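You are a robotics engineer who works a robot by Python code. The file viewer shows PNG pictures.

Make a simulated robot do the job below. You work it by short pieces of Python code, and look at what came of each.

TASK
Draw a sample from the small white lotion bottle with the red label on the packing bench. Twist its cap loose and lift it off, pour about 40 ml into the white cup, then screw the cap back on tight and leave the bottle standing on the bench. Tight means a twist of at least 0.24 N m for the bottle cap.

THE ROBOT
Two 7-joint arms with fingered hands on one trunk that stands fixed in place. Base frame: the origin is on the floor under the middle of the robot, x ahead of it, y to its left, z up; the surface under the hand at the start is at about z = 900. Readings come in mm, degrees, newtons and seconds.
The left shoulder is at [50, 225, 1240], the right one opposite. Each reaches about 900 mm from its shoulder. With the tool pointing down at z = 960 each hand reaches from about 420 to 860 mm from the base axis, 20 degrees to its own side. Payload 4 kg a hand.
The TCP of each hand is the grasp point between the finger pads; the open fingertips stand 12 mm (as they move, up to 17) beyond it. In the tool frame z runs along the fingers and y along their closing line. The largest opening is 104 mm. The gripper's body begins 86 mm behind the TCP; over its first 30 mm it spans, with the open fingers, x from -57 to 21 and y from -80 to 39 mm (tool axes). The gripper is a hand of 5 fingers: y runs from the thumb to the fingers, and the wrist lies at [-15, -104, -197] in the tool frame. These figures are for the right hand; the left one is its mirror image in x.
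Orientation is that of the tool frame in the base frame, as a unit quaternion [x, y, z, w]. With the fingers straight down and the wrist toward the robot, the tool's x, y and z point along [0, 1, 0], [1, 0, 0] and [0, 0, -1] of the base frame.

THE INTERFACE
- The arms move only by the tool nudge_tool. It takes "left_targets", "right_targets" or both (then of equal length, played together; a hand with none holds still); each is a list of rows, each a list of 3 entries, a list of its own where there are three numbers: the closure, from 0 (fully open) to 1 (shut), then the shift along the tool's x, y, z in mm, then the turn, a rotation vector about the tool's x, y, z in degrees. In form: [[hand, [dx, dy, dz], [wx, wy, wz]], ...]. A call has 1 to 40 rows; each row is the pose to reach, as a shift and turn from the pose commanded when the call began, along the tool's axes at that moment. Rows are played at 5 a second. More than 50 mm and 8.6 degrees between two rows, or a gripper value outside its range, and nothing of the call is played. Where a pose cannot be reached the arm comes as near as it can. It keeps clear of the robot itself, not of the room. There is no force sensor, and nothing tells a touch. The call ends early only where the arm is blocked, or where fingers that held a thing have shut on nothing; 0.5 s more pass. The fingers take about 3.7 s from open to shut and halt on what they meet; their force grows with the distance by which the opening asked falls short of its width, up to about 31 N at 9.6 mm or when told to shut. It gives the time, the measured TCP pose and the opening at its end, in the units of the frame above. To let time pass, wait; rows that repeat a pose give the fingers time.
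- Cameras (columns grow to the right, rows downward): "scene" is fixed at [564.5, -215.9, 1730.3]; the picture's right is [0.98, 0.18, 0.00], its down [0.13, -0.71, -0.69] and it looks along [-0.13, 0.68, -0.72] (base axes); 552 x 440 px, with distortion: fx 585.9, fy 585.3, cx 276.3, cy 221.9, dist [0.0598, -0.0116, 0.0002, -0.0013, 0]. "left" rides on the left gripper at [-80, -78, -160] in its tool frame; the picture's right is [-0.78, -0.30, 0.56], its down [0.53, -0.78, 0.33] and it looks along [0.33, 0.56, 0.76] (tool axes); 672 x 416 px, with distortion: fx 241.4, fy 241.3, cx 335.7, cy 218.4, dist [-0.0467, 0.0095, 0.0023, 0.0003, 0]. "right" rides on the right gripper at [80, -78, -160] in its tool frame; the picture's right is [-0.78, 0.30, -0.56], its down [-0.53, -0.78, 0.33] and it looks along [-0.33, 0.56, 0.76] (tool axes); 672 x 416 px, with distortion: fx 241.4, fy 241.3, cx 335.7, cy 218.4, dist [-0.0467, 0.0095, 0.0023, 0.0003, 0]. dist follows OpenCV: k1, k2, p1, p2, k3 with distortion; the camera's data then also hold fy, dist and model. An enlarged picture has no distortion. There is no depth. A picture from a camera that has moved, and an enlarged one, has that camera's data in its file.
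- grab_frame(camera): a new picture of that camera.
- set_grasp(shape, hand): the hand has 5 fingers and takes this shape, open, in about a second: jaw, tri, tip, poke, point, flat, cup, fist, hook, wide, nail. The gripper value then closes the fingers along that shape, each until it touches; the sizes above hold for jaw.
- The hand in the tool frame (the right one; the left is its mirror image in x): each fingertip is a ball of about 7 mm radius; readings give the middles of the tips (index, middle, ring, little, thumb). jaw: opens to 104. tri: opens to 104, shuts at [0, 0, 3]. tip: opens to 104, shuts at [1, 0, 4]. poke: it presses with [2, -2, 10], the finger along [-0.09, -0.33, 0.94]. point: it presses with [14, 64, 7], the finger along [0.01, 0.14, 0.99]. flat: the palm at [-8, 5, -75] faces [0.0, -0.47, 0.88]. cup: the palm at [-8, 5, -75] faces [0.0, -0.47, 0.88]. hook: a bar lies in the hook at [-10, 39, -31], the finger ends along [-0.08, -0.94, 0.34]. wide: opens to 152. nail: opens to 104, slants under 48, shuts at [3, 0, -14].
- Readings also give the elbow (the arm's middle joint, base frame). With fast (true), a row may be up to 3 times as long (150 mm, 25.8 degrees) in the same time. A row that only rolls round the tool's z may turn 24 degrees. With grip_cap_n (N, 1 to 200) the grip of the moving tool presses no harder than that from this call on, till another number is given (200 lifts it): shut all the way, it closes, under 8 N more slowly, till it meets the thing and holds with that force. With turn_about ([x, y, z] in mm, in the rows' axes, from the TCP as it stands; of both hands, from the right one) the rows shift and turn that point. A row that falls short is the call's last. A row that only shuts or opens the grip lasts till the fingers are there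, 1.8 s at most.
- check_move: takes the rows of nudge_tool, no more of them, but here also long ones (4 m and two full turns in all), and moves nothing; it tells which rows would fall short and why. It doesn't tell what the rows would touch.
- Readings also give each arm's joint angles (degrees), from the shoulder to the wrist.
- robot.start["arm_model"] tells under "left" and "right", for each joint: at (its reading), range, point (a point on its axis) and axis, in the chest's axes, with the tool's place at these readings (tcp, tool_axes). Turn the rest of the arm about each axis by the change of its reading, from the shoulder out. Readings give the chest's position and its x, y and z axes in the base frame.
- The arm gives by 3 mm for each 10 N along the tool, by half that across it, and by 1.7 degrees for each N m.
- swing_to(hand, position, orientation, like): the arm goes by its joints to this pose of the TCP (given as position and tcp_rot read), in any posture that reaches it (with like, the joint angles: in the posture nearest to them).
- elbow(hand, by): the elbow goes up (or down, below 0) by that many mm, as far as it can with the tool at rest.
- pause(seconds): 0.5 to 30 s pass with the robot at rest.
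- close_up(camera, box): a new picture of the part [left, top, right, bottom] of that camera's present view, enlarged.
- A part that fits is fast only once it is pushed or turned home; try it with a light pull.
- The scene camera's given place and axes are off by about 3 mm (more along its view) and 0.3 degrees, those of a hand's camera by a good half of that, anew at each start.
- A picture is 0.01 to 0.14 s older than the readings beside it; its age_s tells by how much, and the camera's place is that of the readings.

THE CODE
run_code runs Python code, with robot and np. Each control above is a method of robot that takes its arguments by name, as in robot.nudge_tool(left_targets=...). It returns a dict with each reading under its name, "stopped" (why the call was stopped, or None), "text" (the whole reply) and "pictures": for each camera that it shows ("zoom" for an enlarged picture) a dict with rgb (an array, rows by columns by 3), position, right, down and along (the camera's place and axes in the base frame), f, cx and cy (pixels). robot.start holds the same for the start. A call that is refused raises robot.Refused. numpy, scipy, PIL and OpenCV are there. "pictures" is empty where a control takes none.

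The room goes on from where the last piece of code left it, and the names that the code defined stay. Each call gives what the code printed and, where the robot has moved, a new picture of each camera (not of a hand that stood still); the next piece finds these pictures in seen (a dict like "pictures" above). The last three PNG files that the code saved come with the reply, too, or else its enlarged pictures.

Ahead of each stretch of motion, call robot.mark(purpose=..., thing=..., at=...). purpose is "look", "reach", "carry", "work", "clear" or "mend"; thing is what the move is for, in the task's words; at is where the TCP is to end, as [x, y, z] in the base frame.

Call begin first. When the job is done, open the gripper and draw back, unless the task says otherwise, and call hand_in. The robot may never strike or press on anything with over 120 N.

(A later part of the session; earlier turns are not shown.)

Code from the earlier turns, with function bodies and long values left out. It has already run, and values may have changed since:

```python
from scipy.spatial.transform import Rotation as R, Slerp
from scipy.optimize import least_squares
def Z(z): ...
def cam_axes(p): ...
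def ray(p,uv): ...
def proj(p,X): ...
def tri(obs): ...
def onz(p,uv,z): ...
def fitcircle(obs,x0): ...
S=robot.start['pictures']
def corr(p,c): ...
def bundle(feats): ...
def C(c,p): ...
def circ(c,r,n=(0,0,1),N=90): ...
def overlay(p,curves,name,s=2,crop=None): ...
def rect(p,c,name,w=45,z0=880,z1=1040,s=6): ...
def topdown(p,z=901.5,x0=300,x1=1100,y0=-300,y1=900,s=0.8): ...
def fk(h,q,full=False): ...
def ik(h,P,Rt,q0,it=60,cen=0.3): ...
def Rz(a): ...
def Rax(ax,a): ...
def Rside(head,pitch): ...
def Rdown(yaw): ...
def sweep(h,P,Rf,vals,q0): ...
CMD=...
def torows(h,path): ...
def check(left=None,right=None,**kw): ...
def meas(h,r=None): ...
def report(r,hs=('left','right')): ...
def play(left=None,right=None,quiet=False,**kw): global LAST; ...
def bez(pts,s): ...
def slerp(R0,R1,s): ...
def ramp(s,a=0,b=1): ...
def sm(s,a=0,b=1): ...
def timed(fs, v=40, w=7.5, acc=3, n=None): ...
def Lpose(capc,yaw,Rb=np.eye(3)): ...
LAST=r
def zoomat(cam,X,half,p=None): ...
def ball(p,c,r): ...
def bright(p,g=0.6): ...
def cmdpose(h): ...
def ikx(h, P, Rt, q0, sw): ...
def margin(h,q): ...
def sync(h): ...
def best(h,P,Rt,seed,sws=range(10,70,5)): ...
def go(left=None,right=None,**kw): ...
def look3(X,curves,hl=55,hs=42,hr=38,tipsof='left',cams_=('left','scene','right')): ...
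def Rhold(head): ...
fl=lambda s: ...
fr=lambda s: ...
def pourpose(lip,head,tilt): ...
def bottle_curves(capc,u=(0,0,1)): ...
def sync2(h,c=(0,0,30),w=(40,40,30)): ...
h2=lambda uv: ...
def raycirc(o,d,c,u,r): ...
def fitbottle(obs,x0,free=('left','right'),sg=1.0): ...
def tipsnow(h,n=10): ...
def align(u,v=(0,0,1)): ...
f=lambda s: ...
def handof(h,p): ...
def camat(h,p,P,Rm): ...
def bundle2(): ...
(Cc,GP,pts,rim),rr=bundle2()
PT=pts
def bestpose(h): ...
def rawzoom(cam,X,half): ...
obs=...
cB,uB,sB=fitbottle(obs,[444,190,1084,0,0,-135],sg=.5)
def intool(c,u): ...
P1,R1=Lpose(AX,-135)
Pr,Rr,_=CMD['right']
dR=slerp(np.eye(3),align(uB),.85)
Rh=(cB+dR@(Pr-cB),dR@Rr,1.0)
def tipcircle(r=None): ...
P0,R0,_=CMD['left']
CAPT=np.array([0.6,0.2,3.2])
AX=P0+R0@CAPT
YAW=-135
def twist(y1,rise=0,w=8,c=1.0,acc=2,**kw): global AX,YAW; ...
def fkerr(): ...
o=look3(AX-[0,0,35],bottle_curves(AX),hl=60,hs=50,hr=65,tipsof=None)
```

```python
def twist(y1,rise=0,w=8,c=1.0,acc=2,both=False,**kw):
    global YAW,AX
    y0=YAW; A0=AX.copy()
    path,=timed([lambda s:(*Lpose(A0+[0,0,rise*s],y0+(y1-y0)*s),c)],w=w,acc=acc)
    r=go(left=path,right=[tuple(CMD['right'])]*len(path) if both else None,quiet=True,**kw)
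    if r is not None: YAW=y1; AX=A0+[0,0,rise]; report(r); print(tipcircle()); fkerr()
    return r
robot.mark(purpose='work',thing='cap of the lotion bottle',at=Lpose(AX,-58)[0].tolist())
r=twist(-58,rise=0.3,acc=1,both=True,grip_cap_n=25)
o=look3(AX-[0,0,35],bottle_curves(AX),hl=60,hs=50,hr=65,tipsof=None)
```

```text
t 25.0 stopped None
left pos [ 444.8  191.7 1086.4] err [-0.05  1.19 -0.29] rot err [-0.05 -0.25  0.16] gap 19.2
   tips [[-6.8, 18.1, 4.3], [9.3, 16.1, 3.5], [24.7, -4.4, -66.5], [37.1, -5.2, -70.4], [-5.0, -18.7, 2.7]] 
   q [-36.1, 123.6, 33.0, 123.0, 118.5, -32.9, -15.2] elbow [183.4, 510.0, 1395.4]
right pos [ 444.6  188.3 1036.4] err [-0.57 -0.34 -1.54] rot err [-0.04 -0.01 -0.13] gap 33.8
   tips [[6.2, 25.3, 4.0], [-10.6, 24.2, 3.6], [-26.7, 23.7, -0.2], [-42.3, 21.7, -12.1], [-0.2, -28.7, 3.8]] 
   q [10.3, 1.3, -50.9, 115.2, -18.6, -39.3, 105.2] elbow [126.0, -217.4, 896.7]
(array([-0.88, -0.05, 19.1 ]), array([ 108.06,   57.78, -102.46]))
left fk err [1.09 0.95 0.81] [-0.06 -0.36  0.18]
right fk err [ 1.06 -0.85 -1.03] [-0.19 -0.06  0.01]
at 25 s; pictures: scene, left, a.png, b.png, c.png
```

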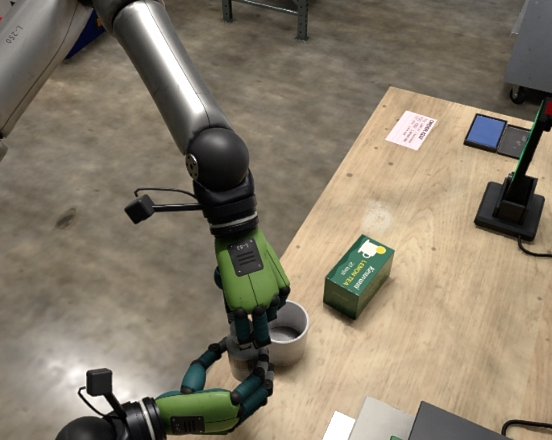

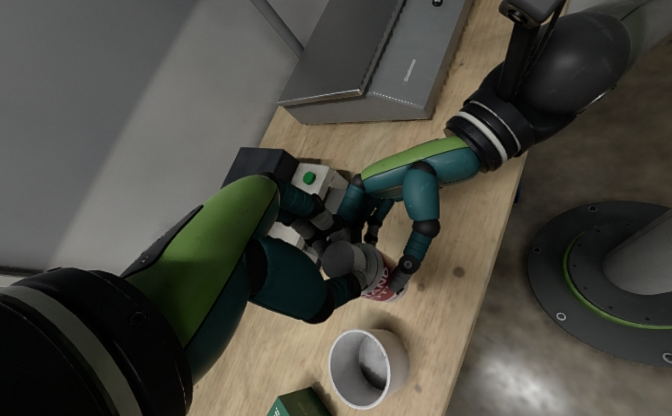

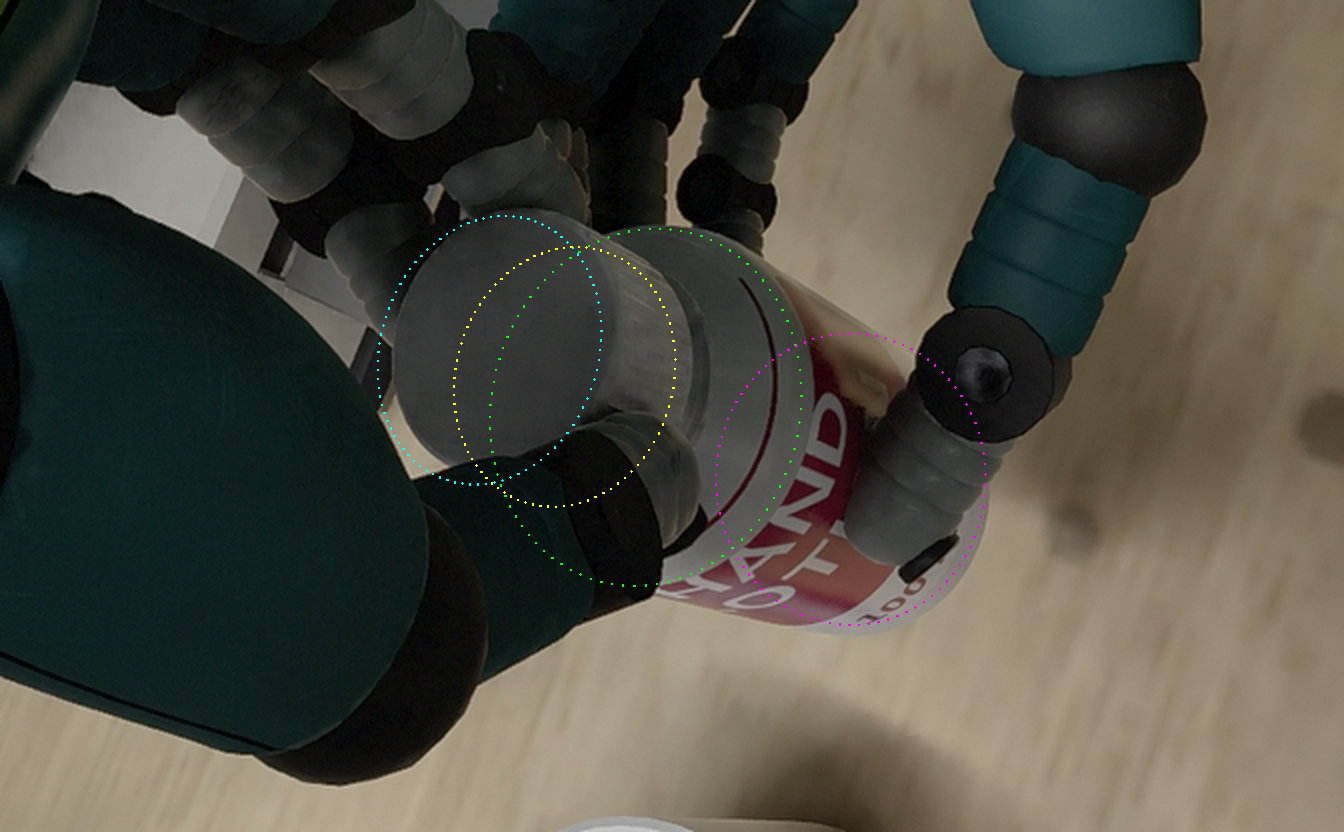

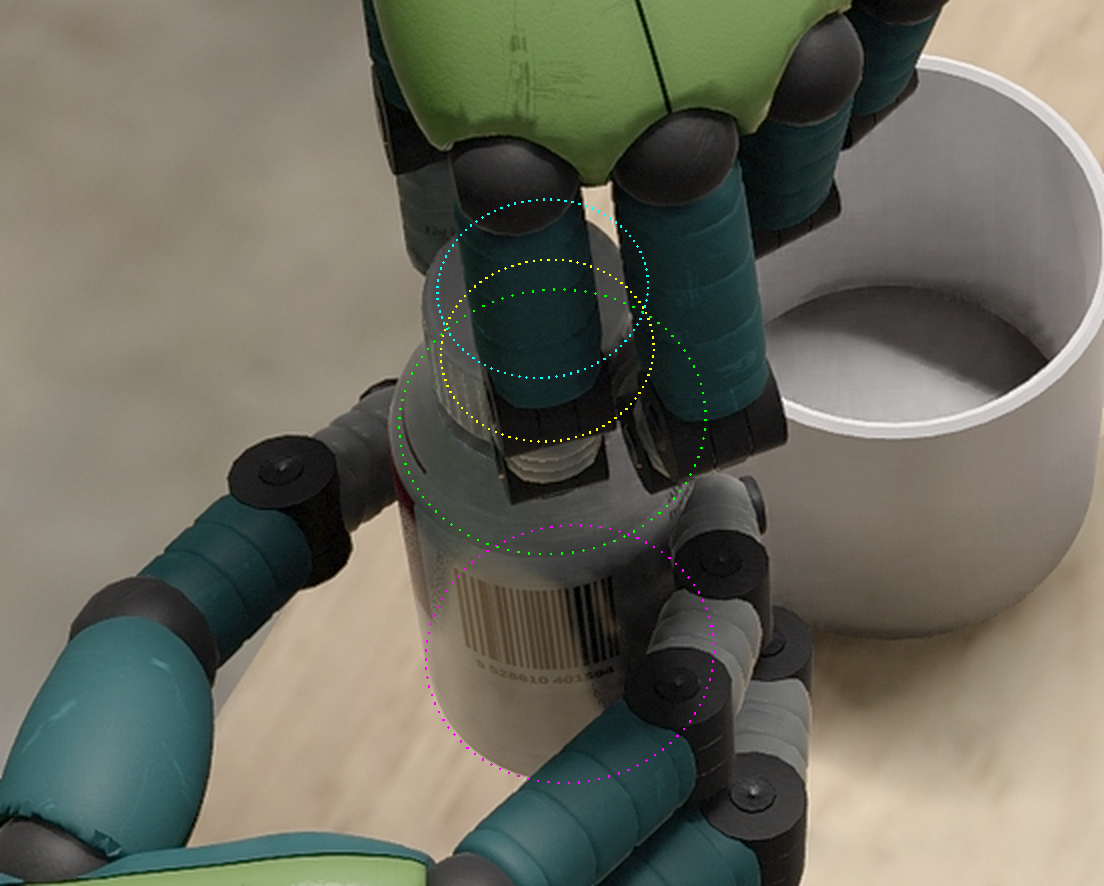

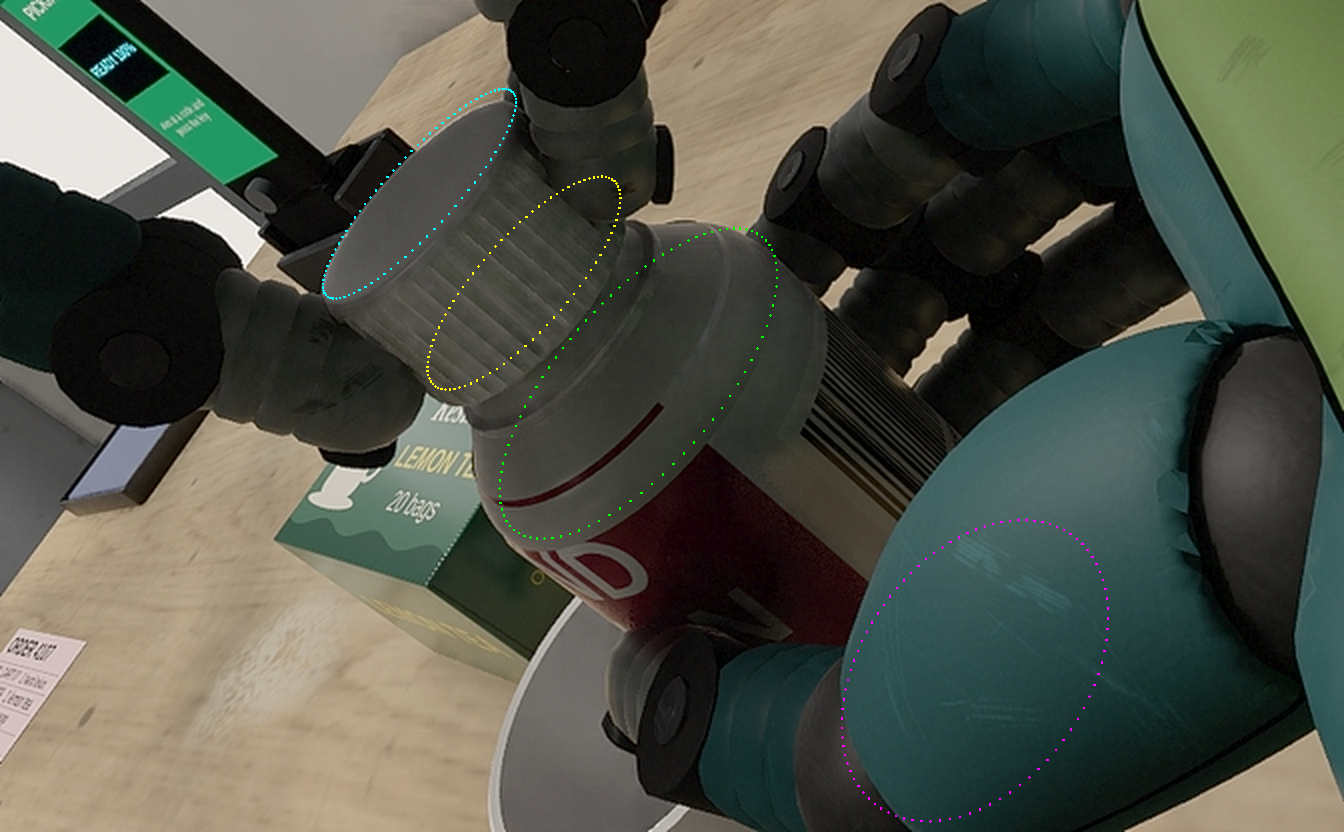

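```python
REF0=o['right']
robot.mark(purpose='work',thing='cap of the lotion bottle',at=Lpose(AX,75)[0].tolist())
r=twist(75,rise=1.3,acc=2,grip_cap_n=12)
o=look3(AX-[0,0,35],bottle_curves(AX),hl=60,hs=50,hr=65,tipsof=None)
```

```text
t 29.1 stopped None
left pos [ 445.6  191.5 1088.2] err [-0.39  1.19  0.21] rot err [ 0.08 -0.24  0.05] gap 22.6
   tips [[-9.0, 17.7, 3.8], [9.4, 16.4, 2.8], [24.7, -4.4, -66.5], [37.1, -5.2, -70.4], [-0.6, -20.1, 3.4]] 
   q [-62.5, 146.6, 67.1, 118.8, 90.8, -106.9, 153.5] elbow [321.5, 403.6, 1374.9]
right pos [ 445.8  188.9 1037.4] err [ 0.63  0.26 -0.54] rot err [-0.15  0.02 -0.02] gap 33.9
   tips [[6.1, 25.7, 4.5], [-11.5, 25.4, 4.7], [-26.7, 23.7, -0.2], [-42.3, 21.7, -12.1], [1.4, -27.9, 3.2]] 
   q [10.4, 1.3, -51.0, 115.2, -18.4, -39.4, 105.2] elbow [125.9, -216.7, 897.5]
(array([-1.03, -0.36, 19.74]), array([113.81,  58.11, -88.75]))
left fk err [ 0.84  1.59 -0.05] [ 0.02 -0.17  0.24]
right fk err [ 0.49 -0.07 -0.93] [-0.16  0.05  0.17]
at 29 s; pictures: scene, left, a.png, b.png, c.png
```

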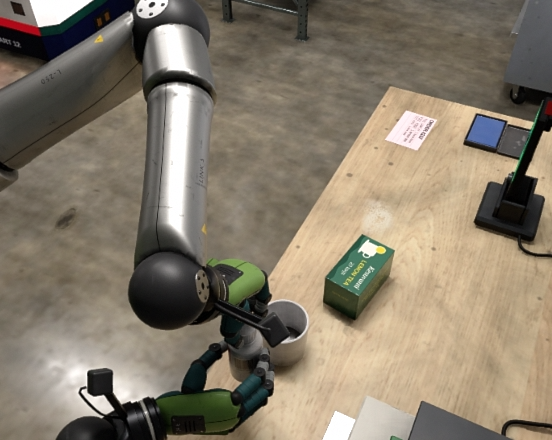

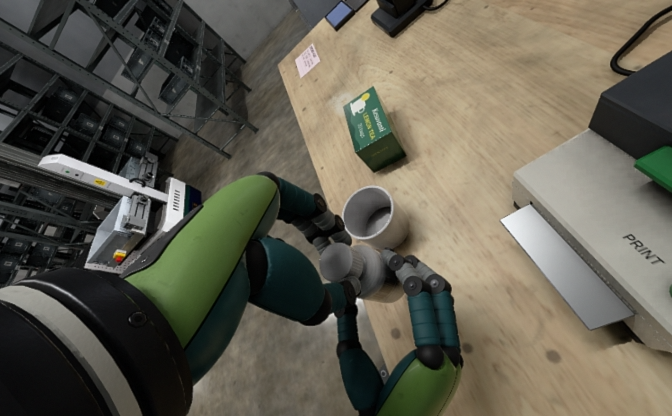

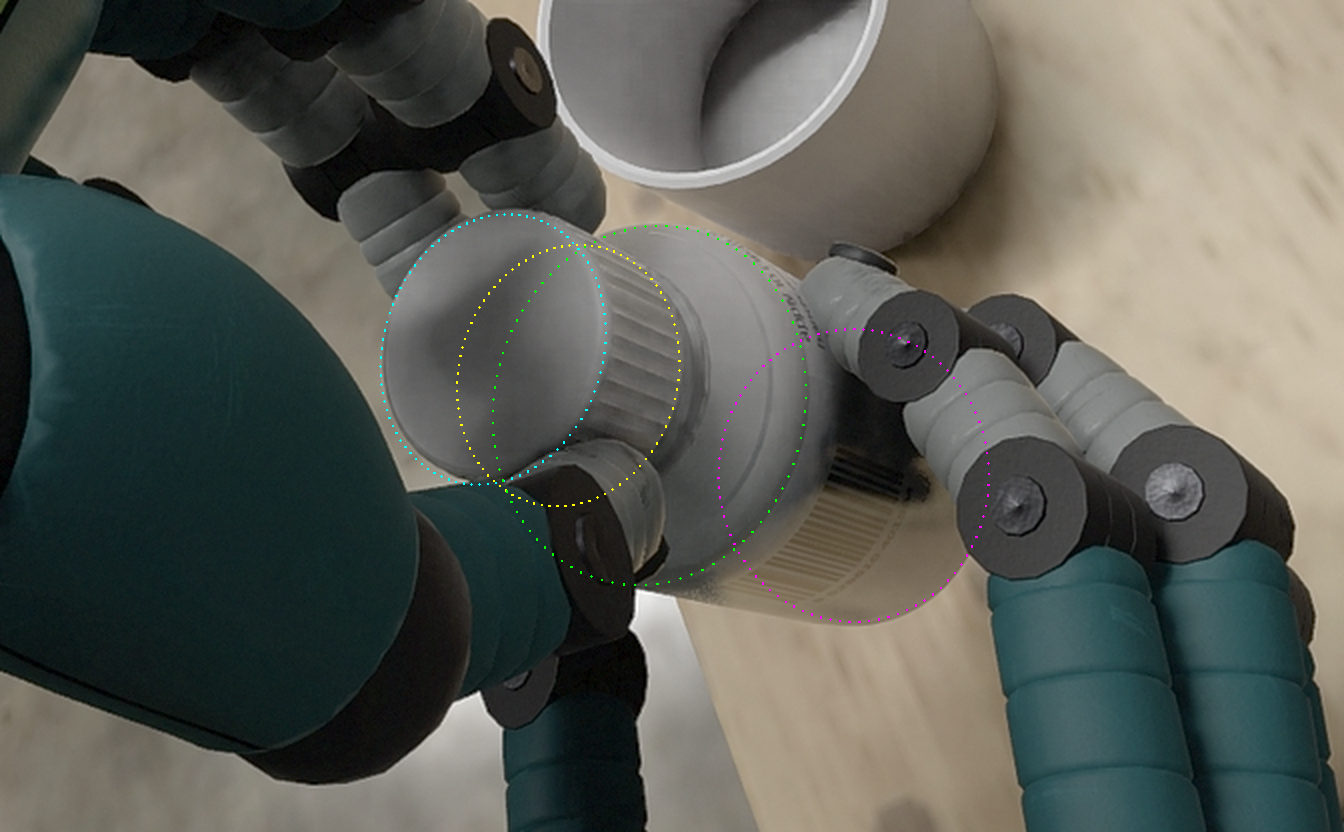

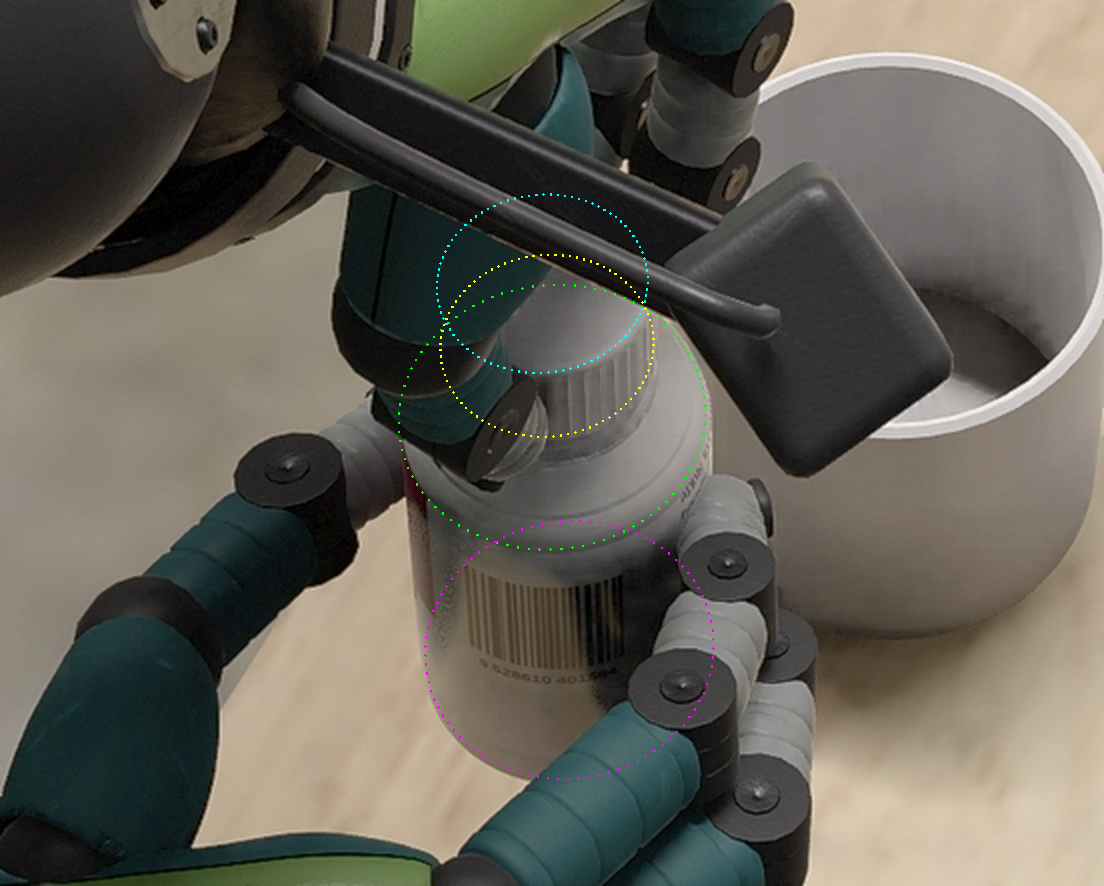

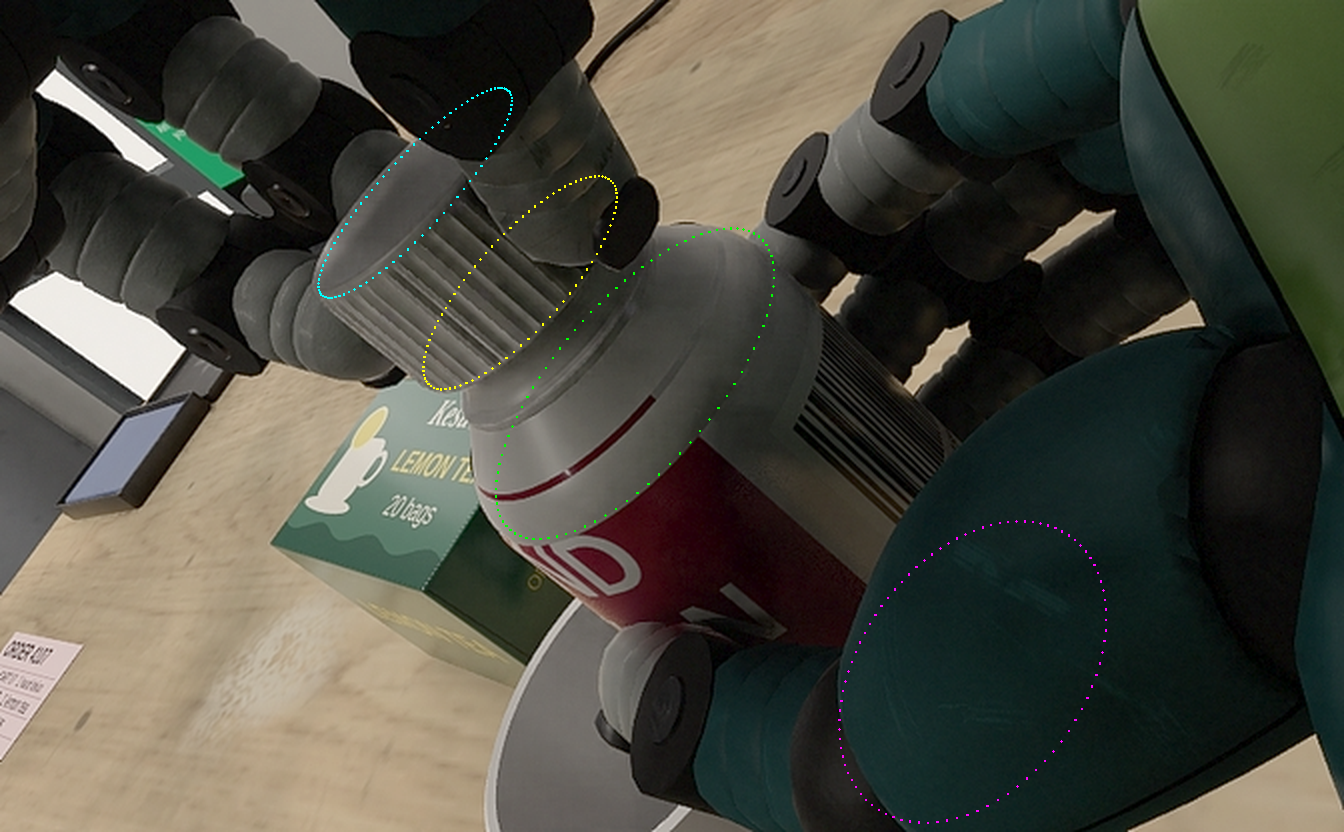

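```python
REF1=o['right']
robot.mark(purpose='reach',thing='cap of the lotion bottle',at=Lpose(AX,-105)[0].tolist())
P0,R0,_=CMD['left']
path,=timed([lambda s:(*Lpose(AX,75-180*s),0.56)],w=8.3,acc=2)
r=go(left=[(P0,R0,0.56)]+path); YAW=-105; report(r,['right']); fkerr()
o=look3(AX-[0,0,35],bottle_curves(AX),hl=60,hs=50,hr=65,tipsof='left')
```

```text
t 35.5 stopped None
left pos [ 446.9  192.3 1088.6] err [1.96 1.29 0.61] rot err [ 0.21 -0.14  0.07] gap 45.8
   tips [[-8.0, 30.1, 3.0], [9.0, 30.2, 4.5], [25.3, -7.2, -56.0], [36.0, -8.1, -62.0], [0.4, -30.4, 2.8]] 
   q [-56.8, 126.0, 54.3, 105.5, 142.4, -63.2, -73.6] elbow [238.9, 497.0, 1349.6]
t 35.5 stopped None
right pos [ 445.6  188.7 1037.9] err [ 0.43  0.06 -0.04] rot err [-0.09  0.07  0.04] gap 33.9
   tips [[6.1, 25.7, 4.5], [-11.5, 25.4, 4.7], [-26.7, 23.7, -0.2], [-42.3, 21.7, -12.1], [0.3, -27.7, 3.1]] 
   q [10.4, 1.3, -50.9, 115.2, -18.5, -39.4, 105.2] elbow [124.8, -216.3, 899.0]
left fk err [0.64 1.02 0.78] [ 0.17 -0.05  0.1 ]
right fk err [ 1.36 -0.83 -0.74] [-0.2  -0.02  0.02]
at 36 s; pictures: scene, left, a.png, b.png, c.png
```

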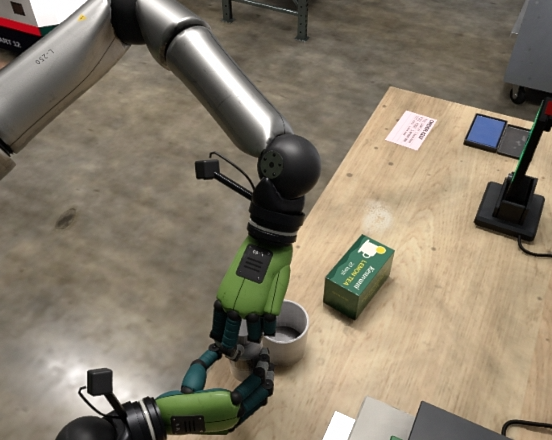

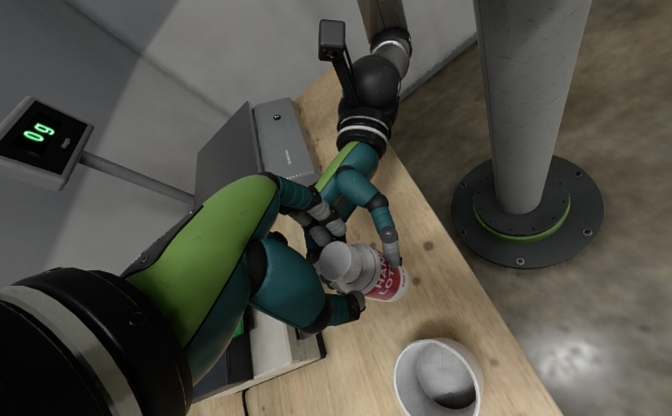

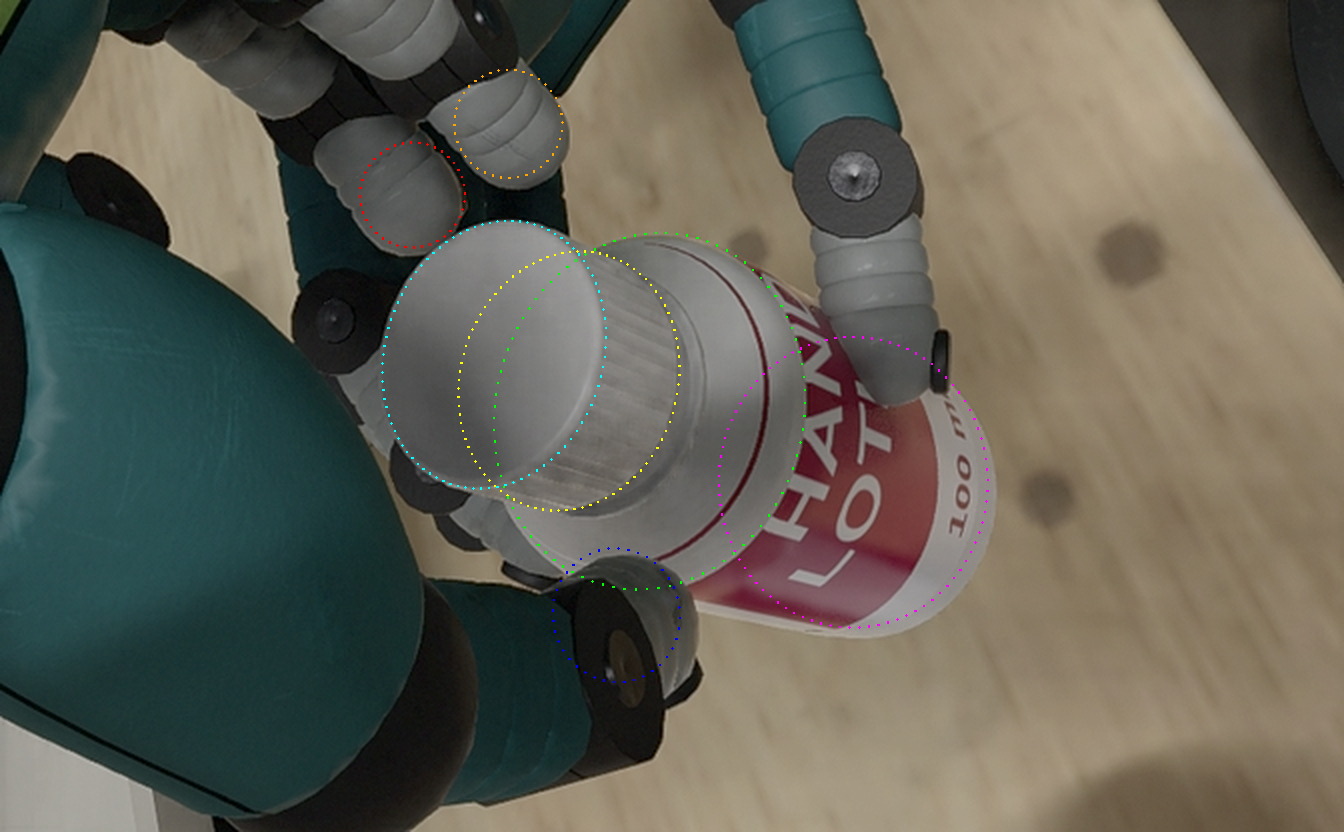

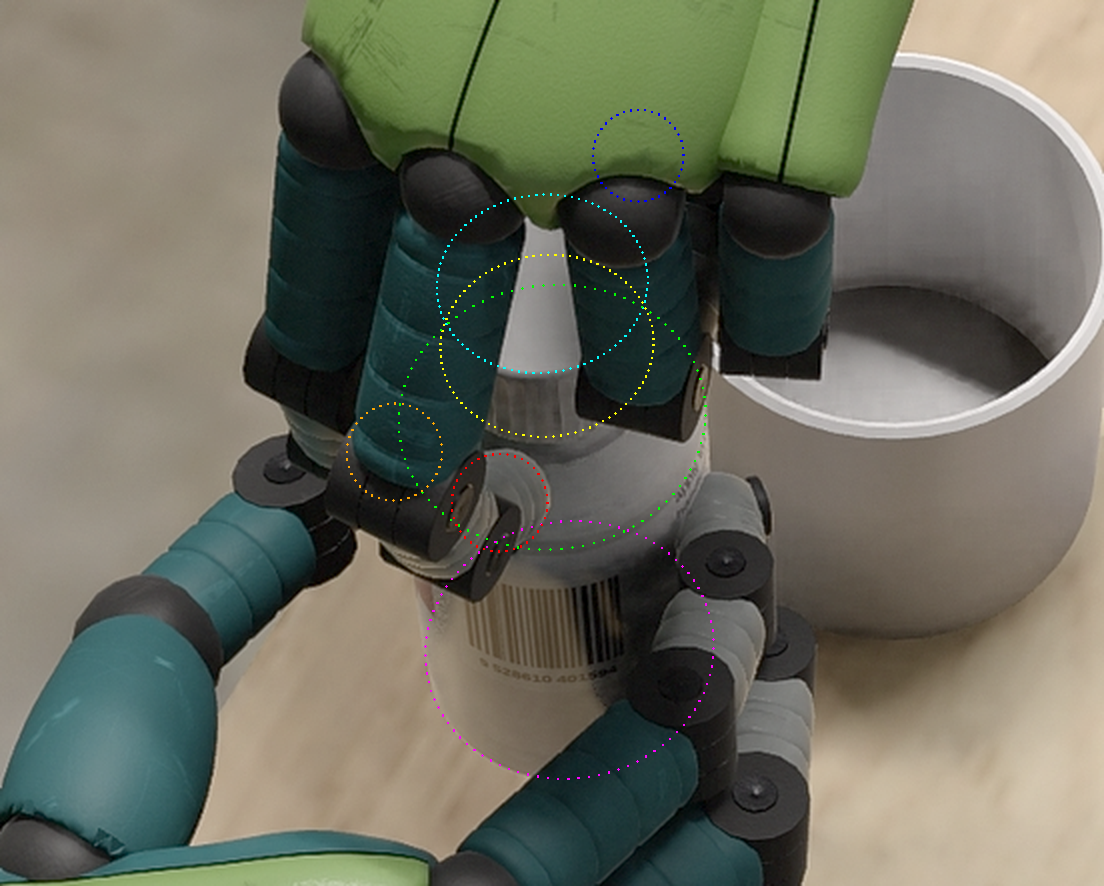

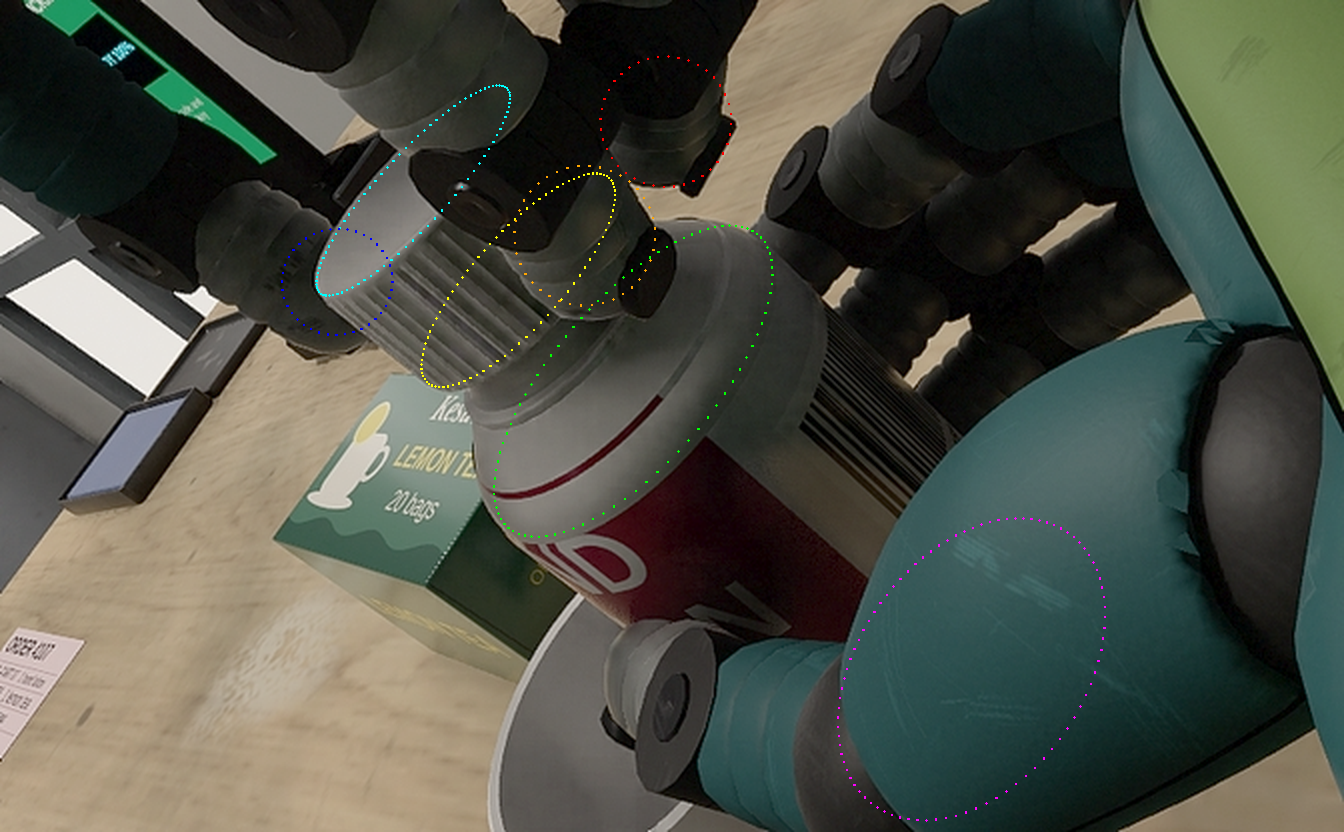

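```python
robot.mark(purpose='work',thing='cap of the lotion bottle',at=Lpose(AX+[0,0,3],0)[0].tolist())
P0,R0,_=CMD['left']; A0=AX.copy()
path,=timed([lambda s:(*Lpose(A0+[0,0,3.0*s],-105+105*s),1.0)],w=8,acc=2)
r=go(left=[(P0,R0,1.0)]+path,grip_cap_n=12); YAW=0; AX=A0+[0,0,3]; report(r,['right']); print(tipcircle()); fkerr()
o=look3(AX-[0,0,35],bottle_curves(AX),hl=60,hs=50,hr=65,tipsof=None)
```

```text
t 40.3 stopped None
left pos [ 447.1  190.6 1091.2] err [1.84 0.54 0.21] rot err [0.08 0.08 0.32] gap 21.8
   tips [[-9.0, 17.0, 4.9], [8.9, 18.7, 3.4], [25.5, -5.1, -65.1], [37.3, -5.9, -69.2], [0.2, -20.1, 2.9]] 
   q [-34.1, 134.7, 36.5, 135.3, 69.3, -53.4, 90.7] elbow [204.0, 465.0, 1440.1]
t 40.3 stopped None
right pos [ 445.7  188.9 1037.7] err [ 0.53  0.26 -0.24] rot err [-0.15  0.02 -0.02] gap 34.1
   tips [[6.1, 25.7, 4.5], [-11.5, 25.4, 4.7], [-26.7, 23.7, -0.2], [-42.3, 21.7, -12.1], [0.9, -28.0, 3.6]] 
   q [10.4, 1.2, -50.9, 115.2, -18.5, -39.4, 105.2] elbow [124.8, -216.3, 899.0]
(array([ 1.65, -0.05, 20.1 ]), array([121.99,  68.86, -94.14]))
left fk err [0.69 1.67 0.31] [0.18 0.02 0.27]
right fk err [ 1.23 -0.36 -0.03] [-0.1  -0.02  0.03]
at 40 s; pictures: scene, left, a.png, b.png, c.png
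```

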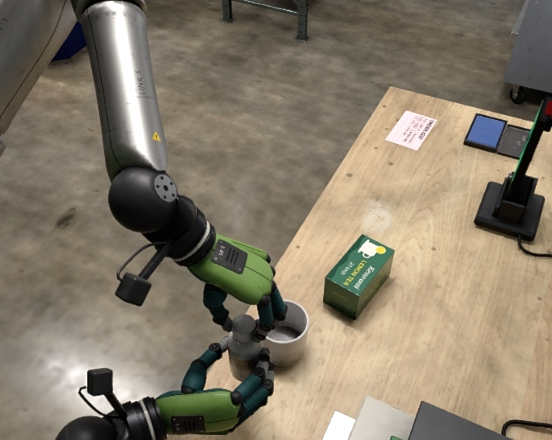

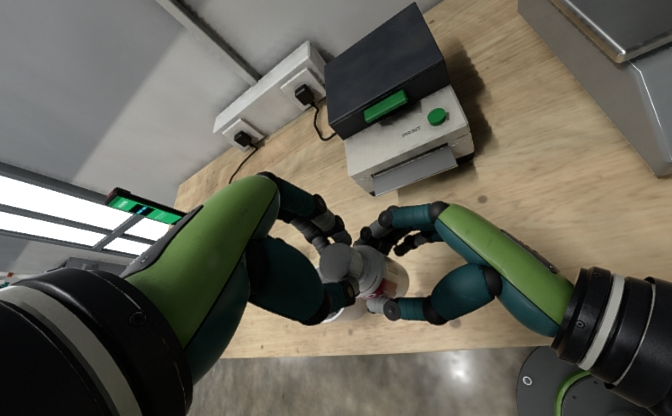

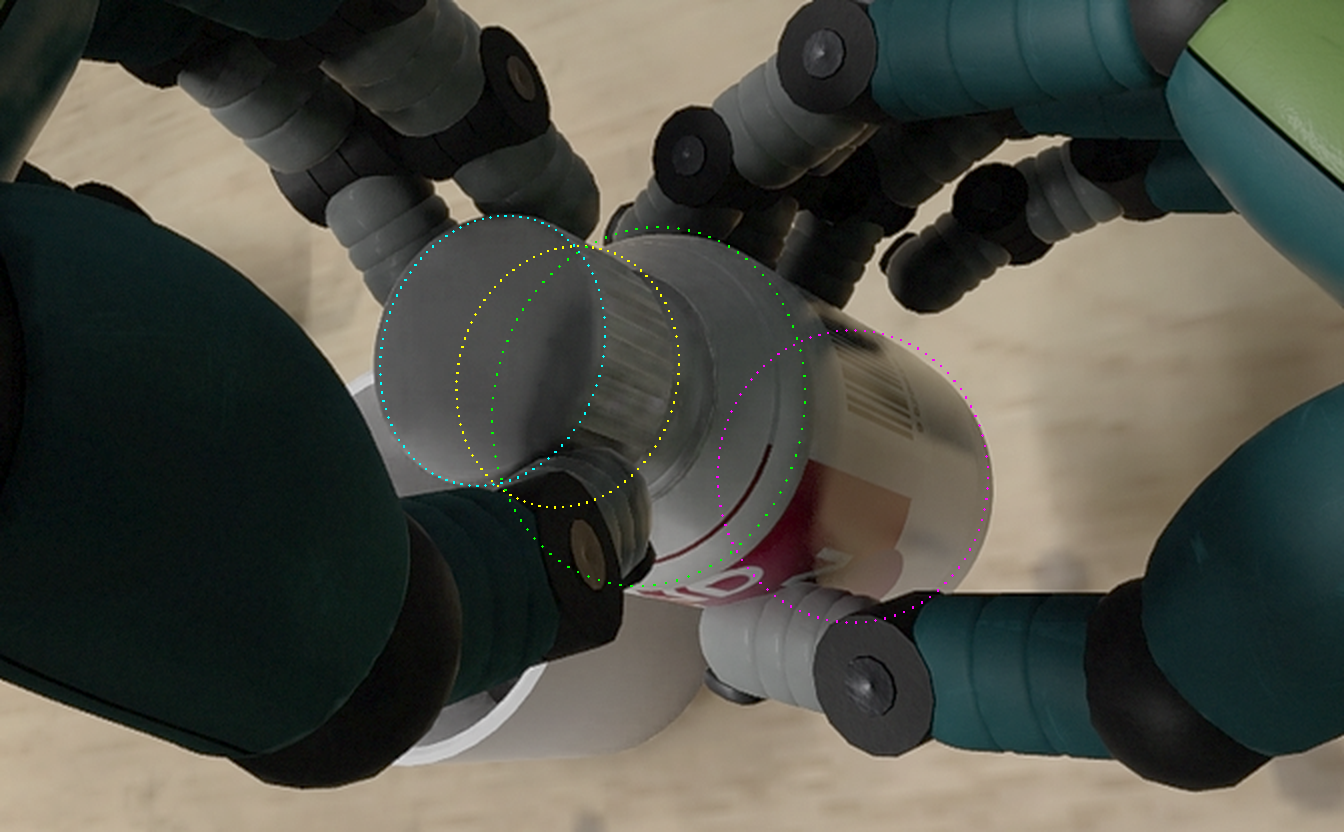

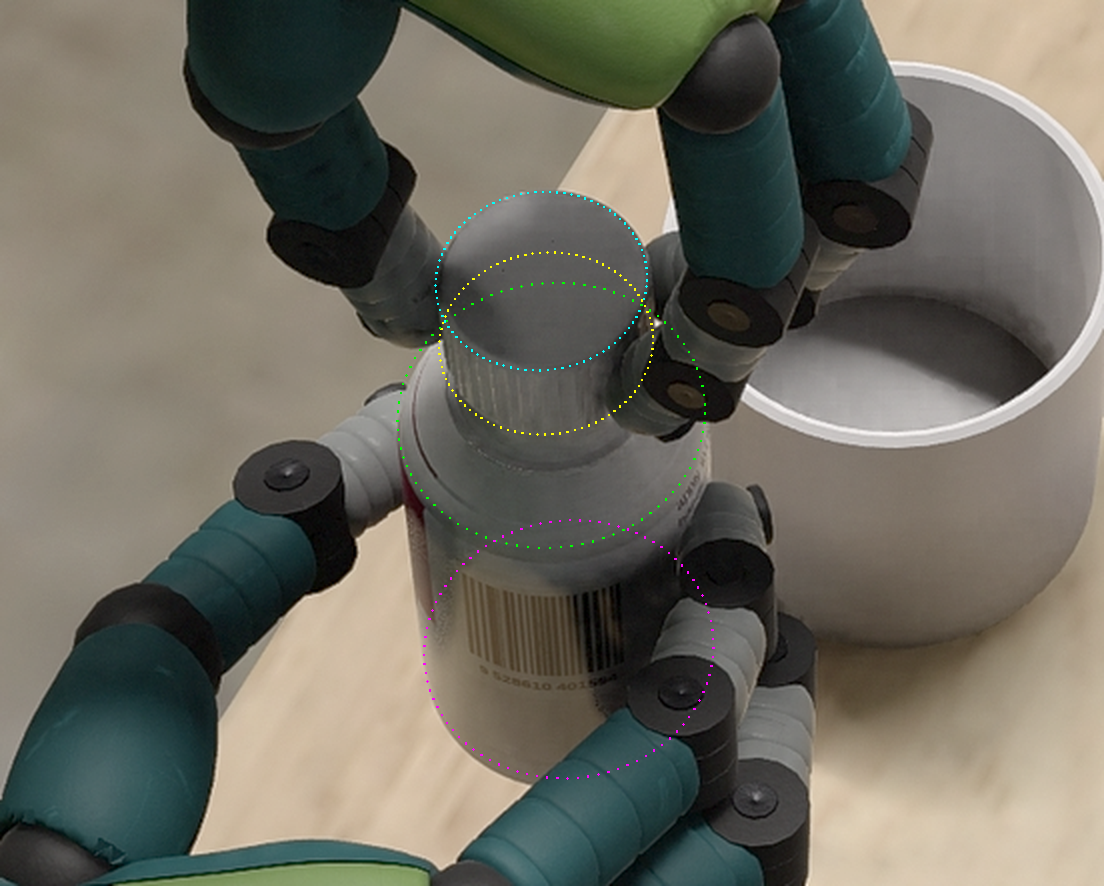

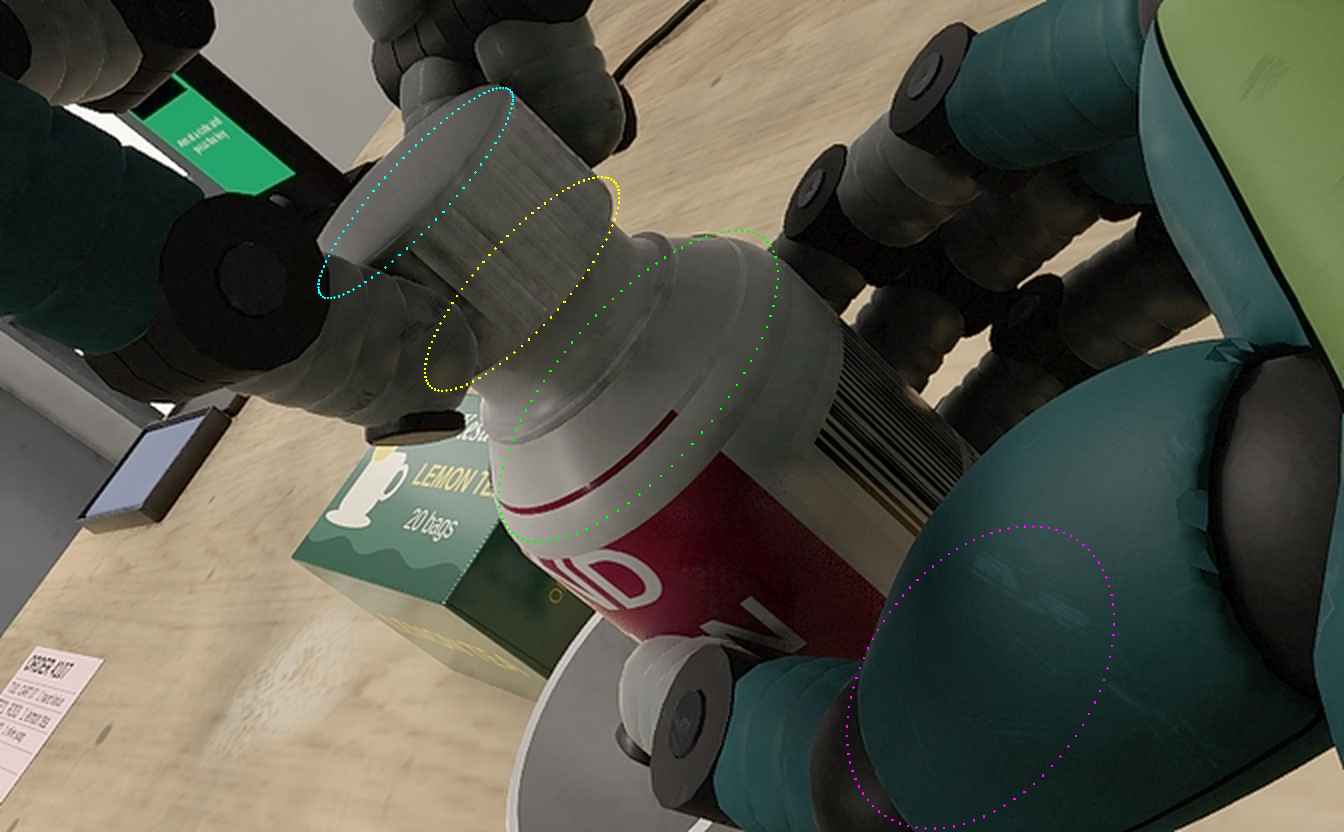

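```python
REF2=dict(o); AXfree=AX.copy(); RHOLD=tuple(CMD['right'])
robot.mark(purpose='work',thing='cap of the lotion bottle',at=Lpose(AX+[0,0,40],0)[0].tolist())
r=go(left=[(*Lpose(AX+[0,0,d],0),1.0) for d in (1.5,3.5,6)],quiet=True)
eL=fk('left',LAST['left_joint angles'])[0][2]-CMD['left'][0][2]; eR=fk('right',LAST['right_joint angles'])[0][2]-CMD['right'][0][2]
print(eL,eR,LAST['left_fingertips'])
if eL-eR>-1.2:
    r=go(left=[(*Lpose(AX+[0,0,d],0),1.0) for d in (10,17,26,35,40)]); AX=AX+[0,0,40]
else: AX=AX+[0,0,6]
o=look3(AXfree-[0,0,10],bottle_curves(AX)[:2],hl=60,hs=50,hr=65,tipsof=None)
```

```text
-0.6194987762439723 -0.7365209088698066 [[-9.0, 17.0, 4.9], [8.9, 18.7, 3.4], [25.5, -5.1, -65.1], [37.3, -5.9, -69.2], [0.2, -20.1, 2.9]]
t 42.5 stopped None
left pos [ 445.   191.8 1131. ] err [-0.26  1.74  0.01] rot err [ 0.24 -0.08  0.16] gap 21.8
   tips [[-9.0, 17.0, 4.9], [8.9, 18.7, 3.4], [25.5, -5.1, -65.1], [37.3, -5.9, -69.2], [0.2, -20.1, 2.9]] 
   q [-28.2, 134.3, 38.1, 133.8, 79.1, -54.5, 83.7] elbow [180.6, 467.2, 1457.6]
at 43 s; pictures: scene, left, a.png, b.png, c.png
```

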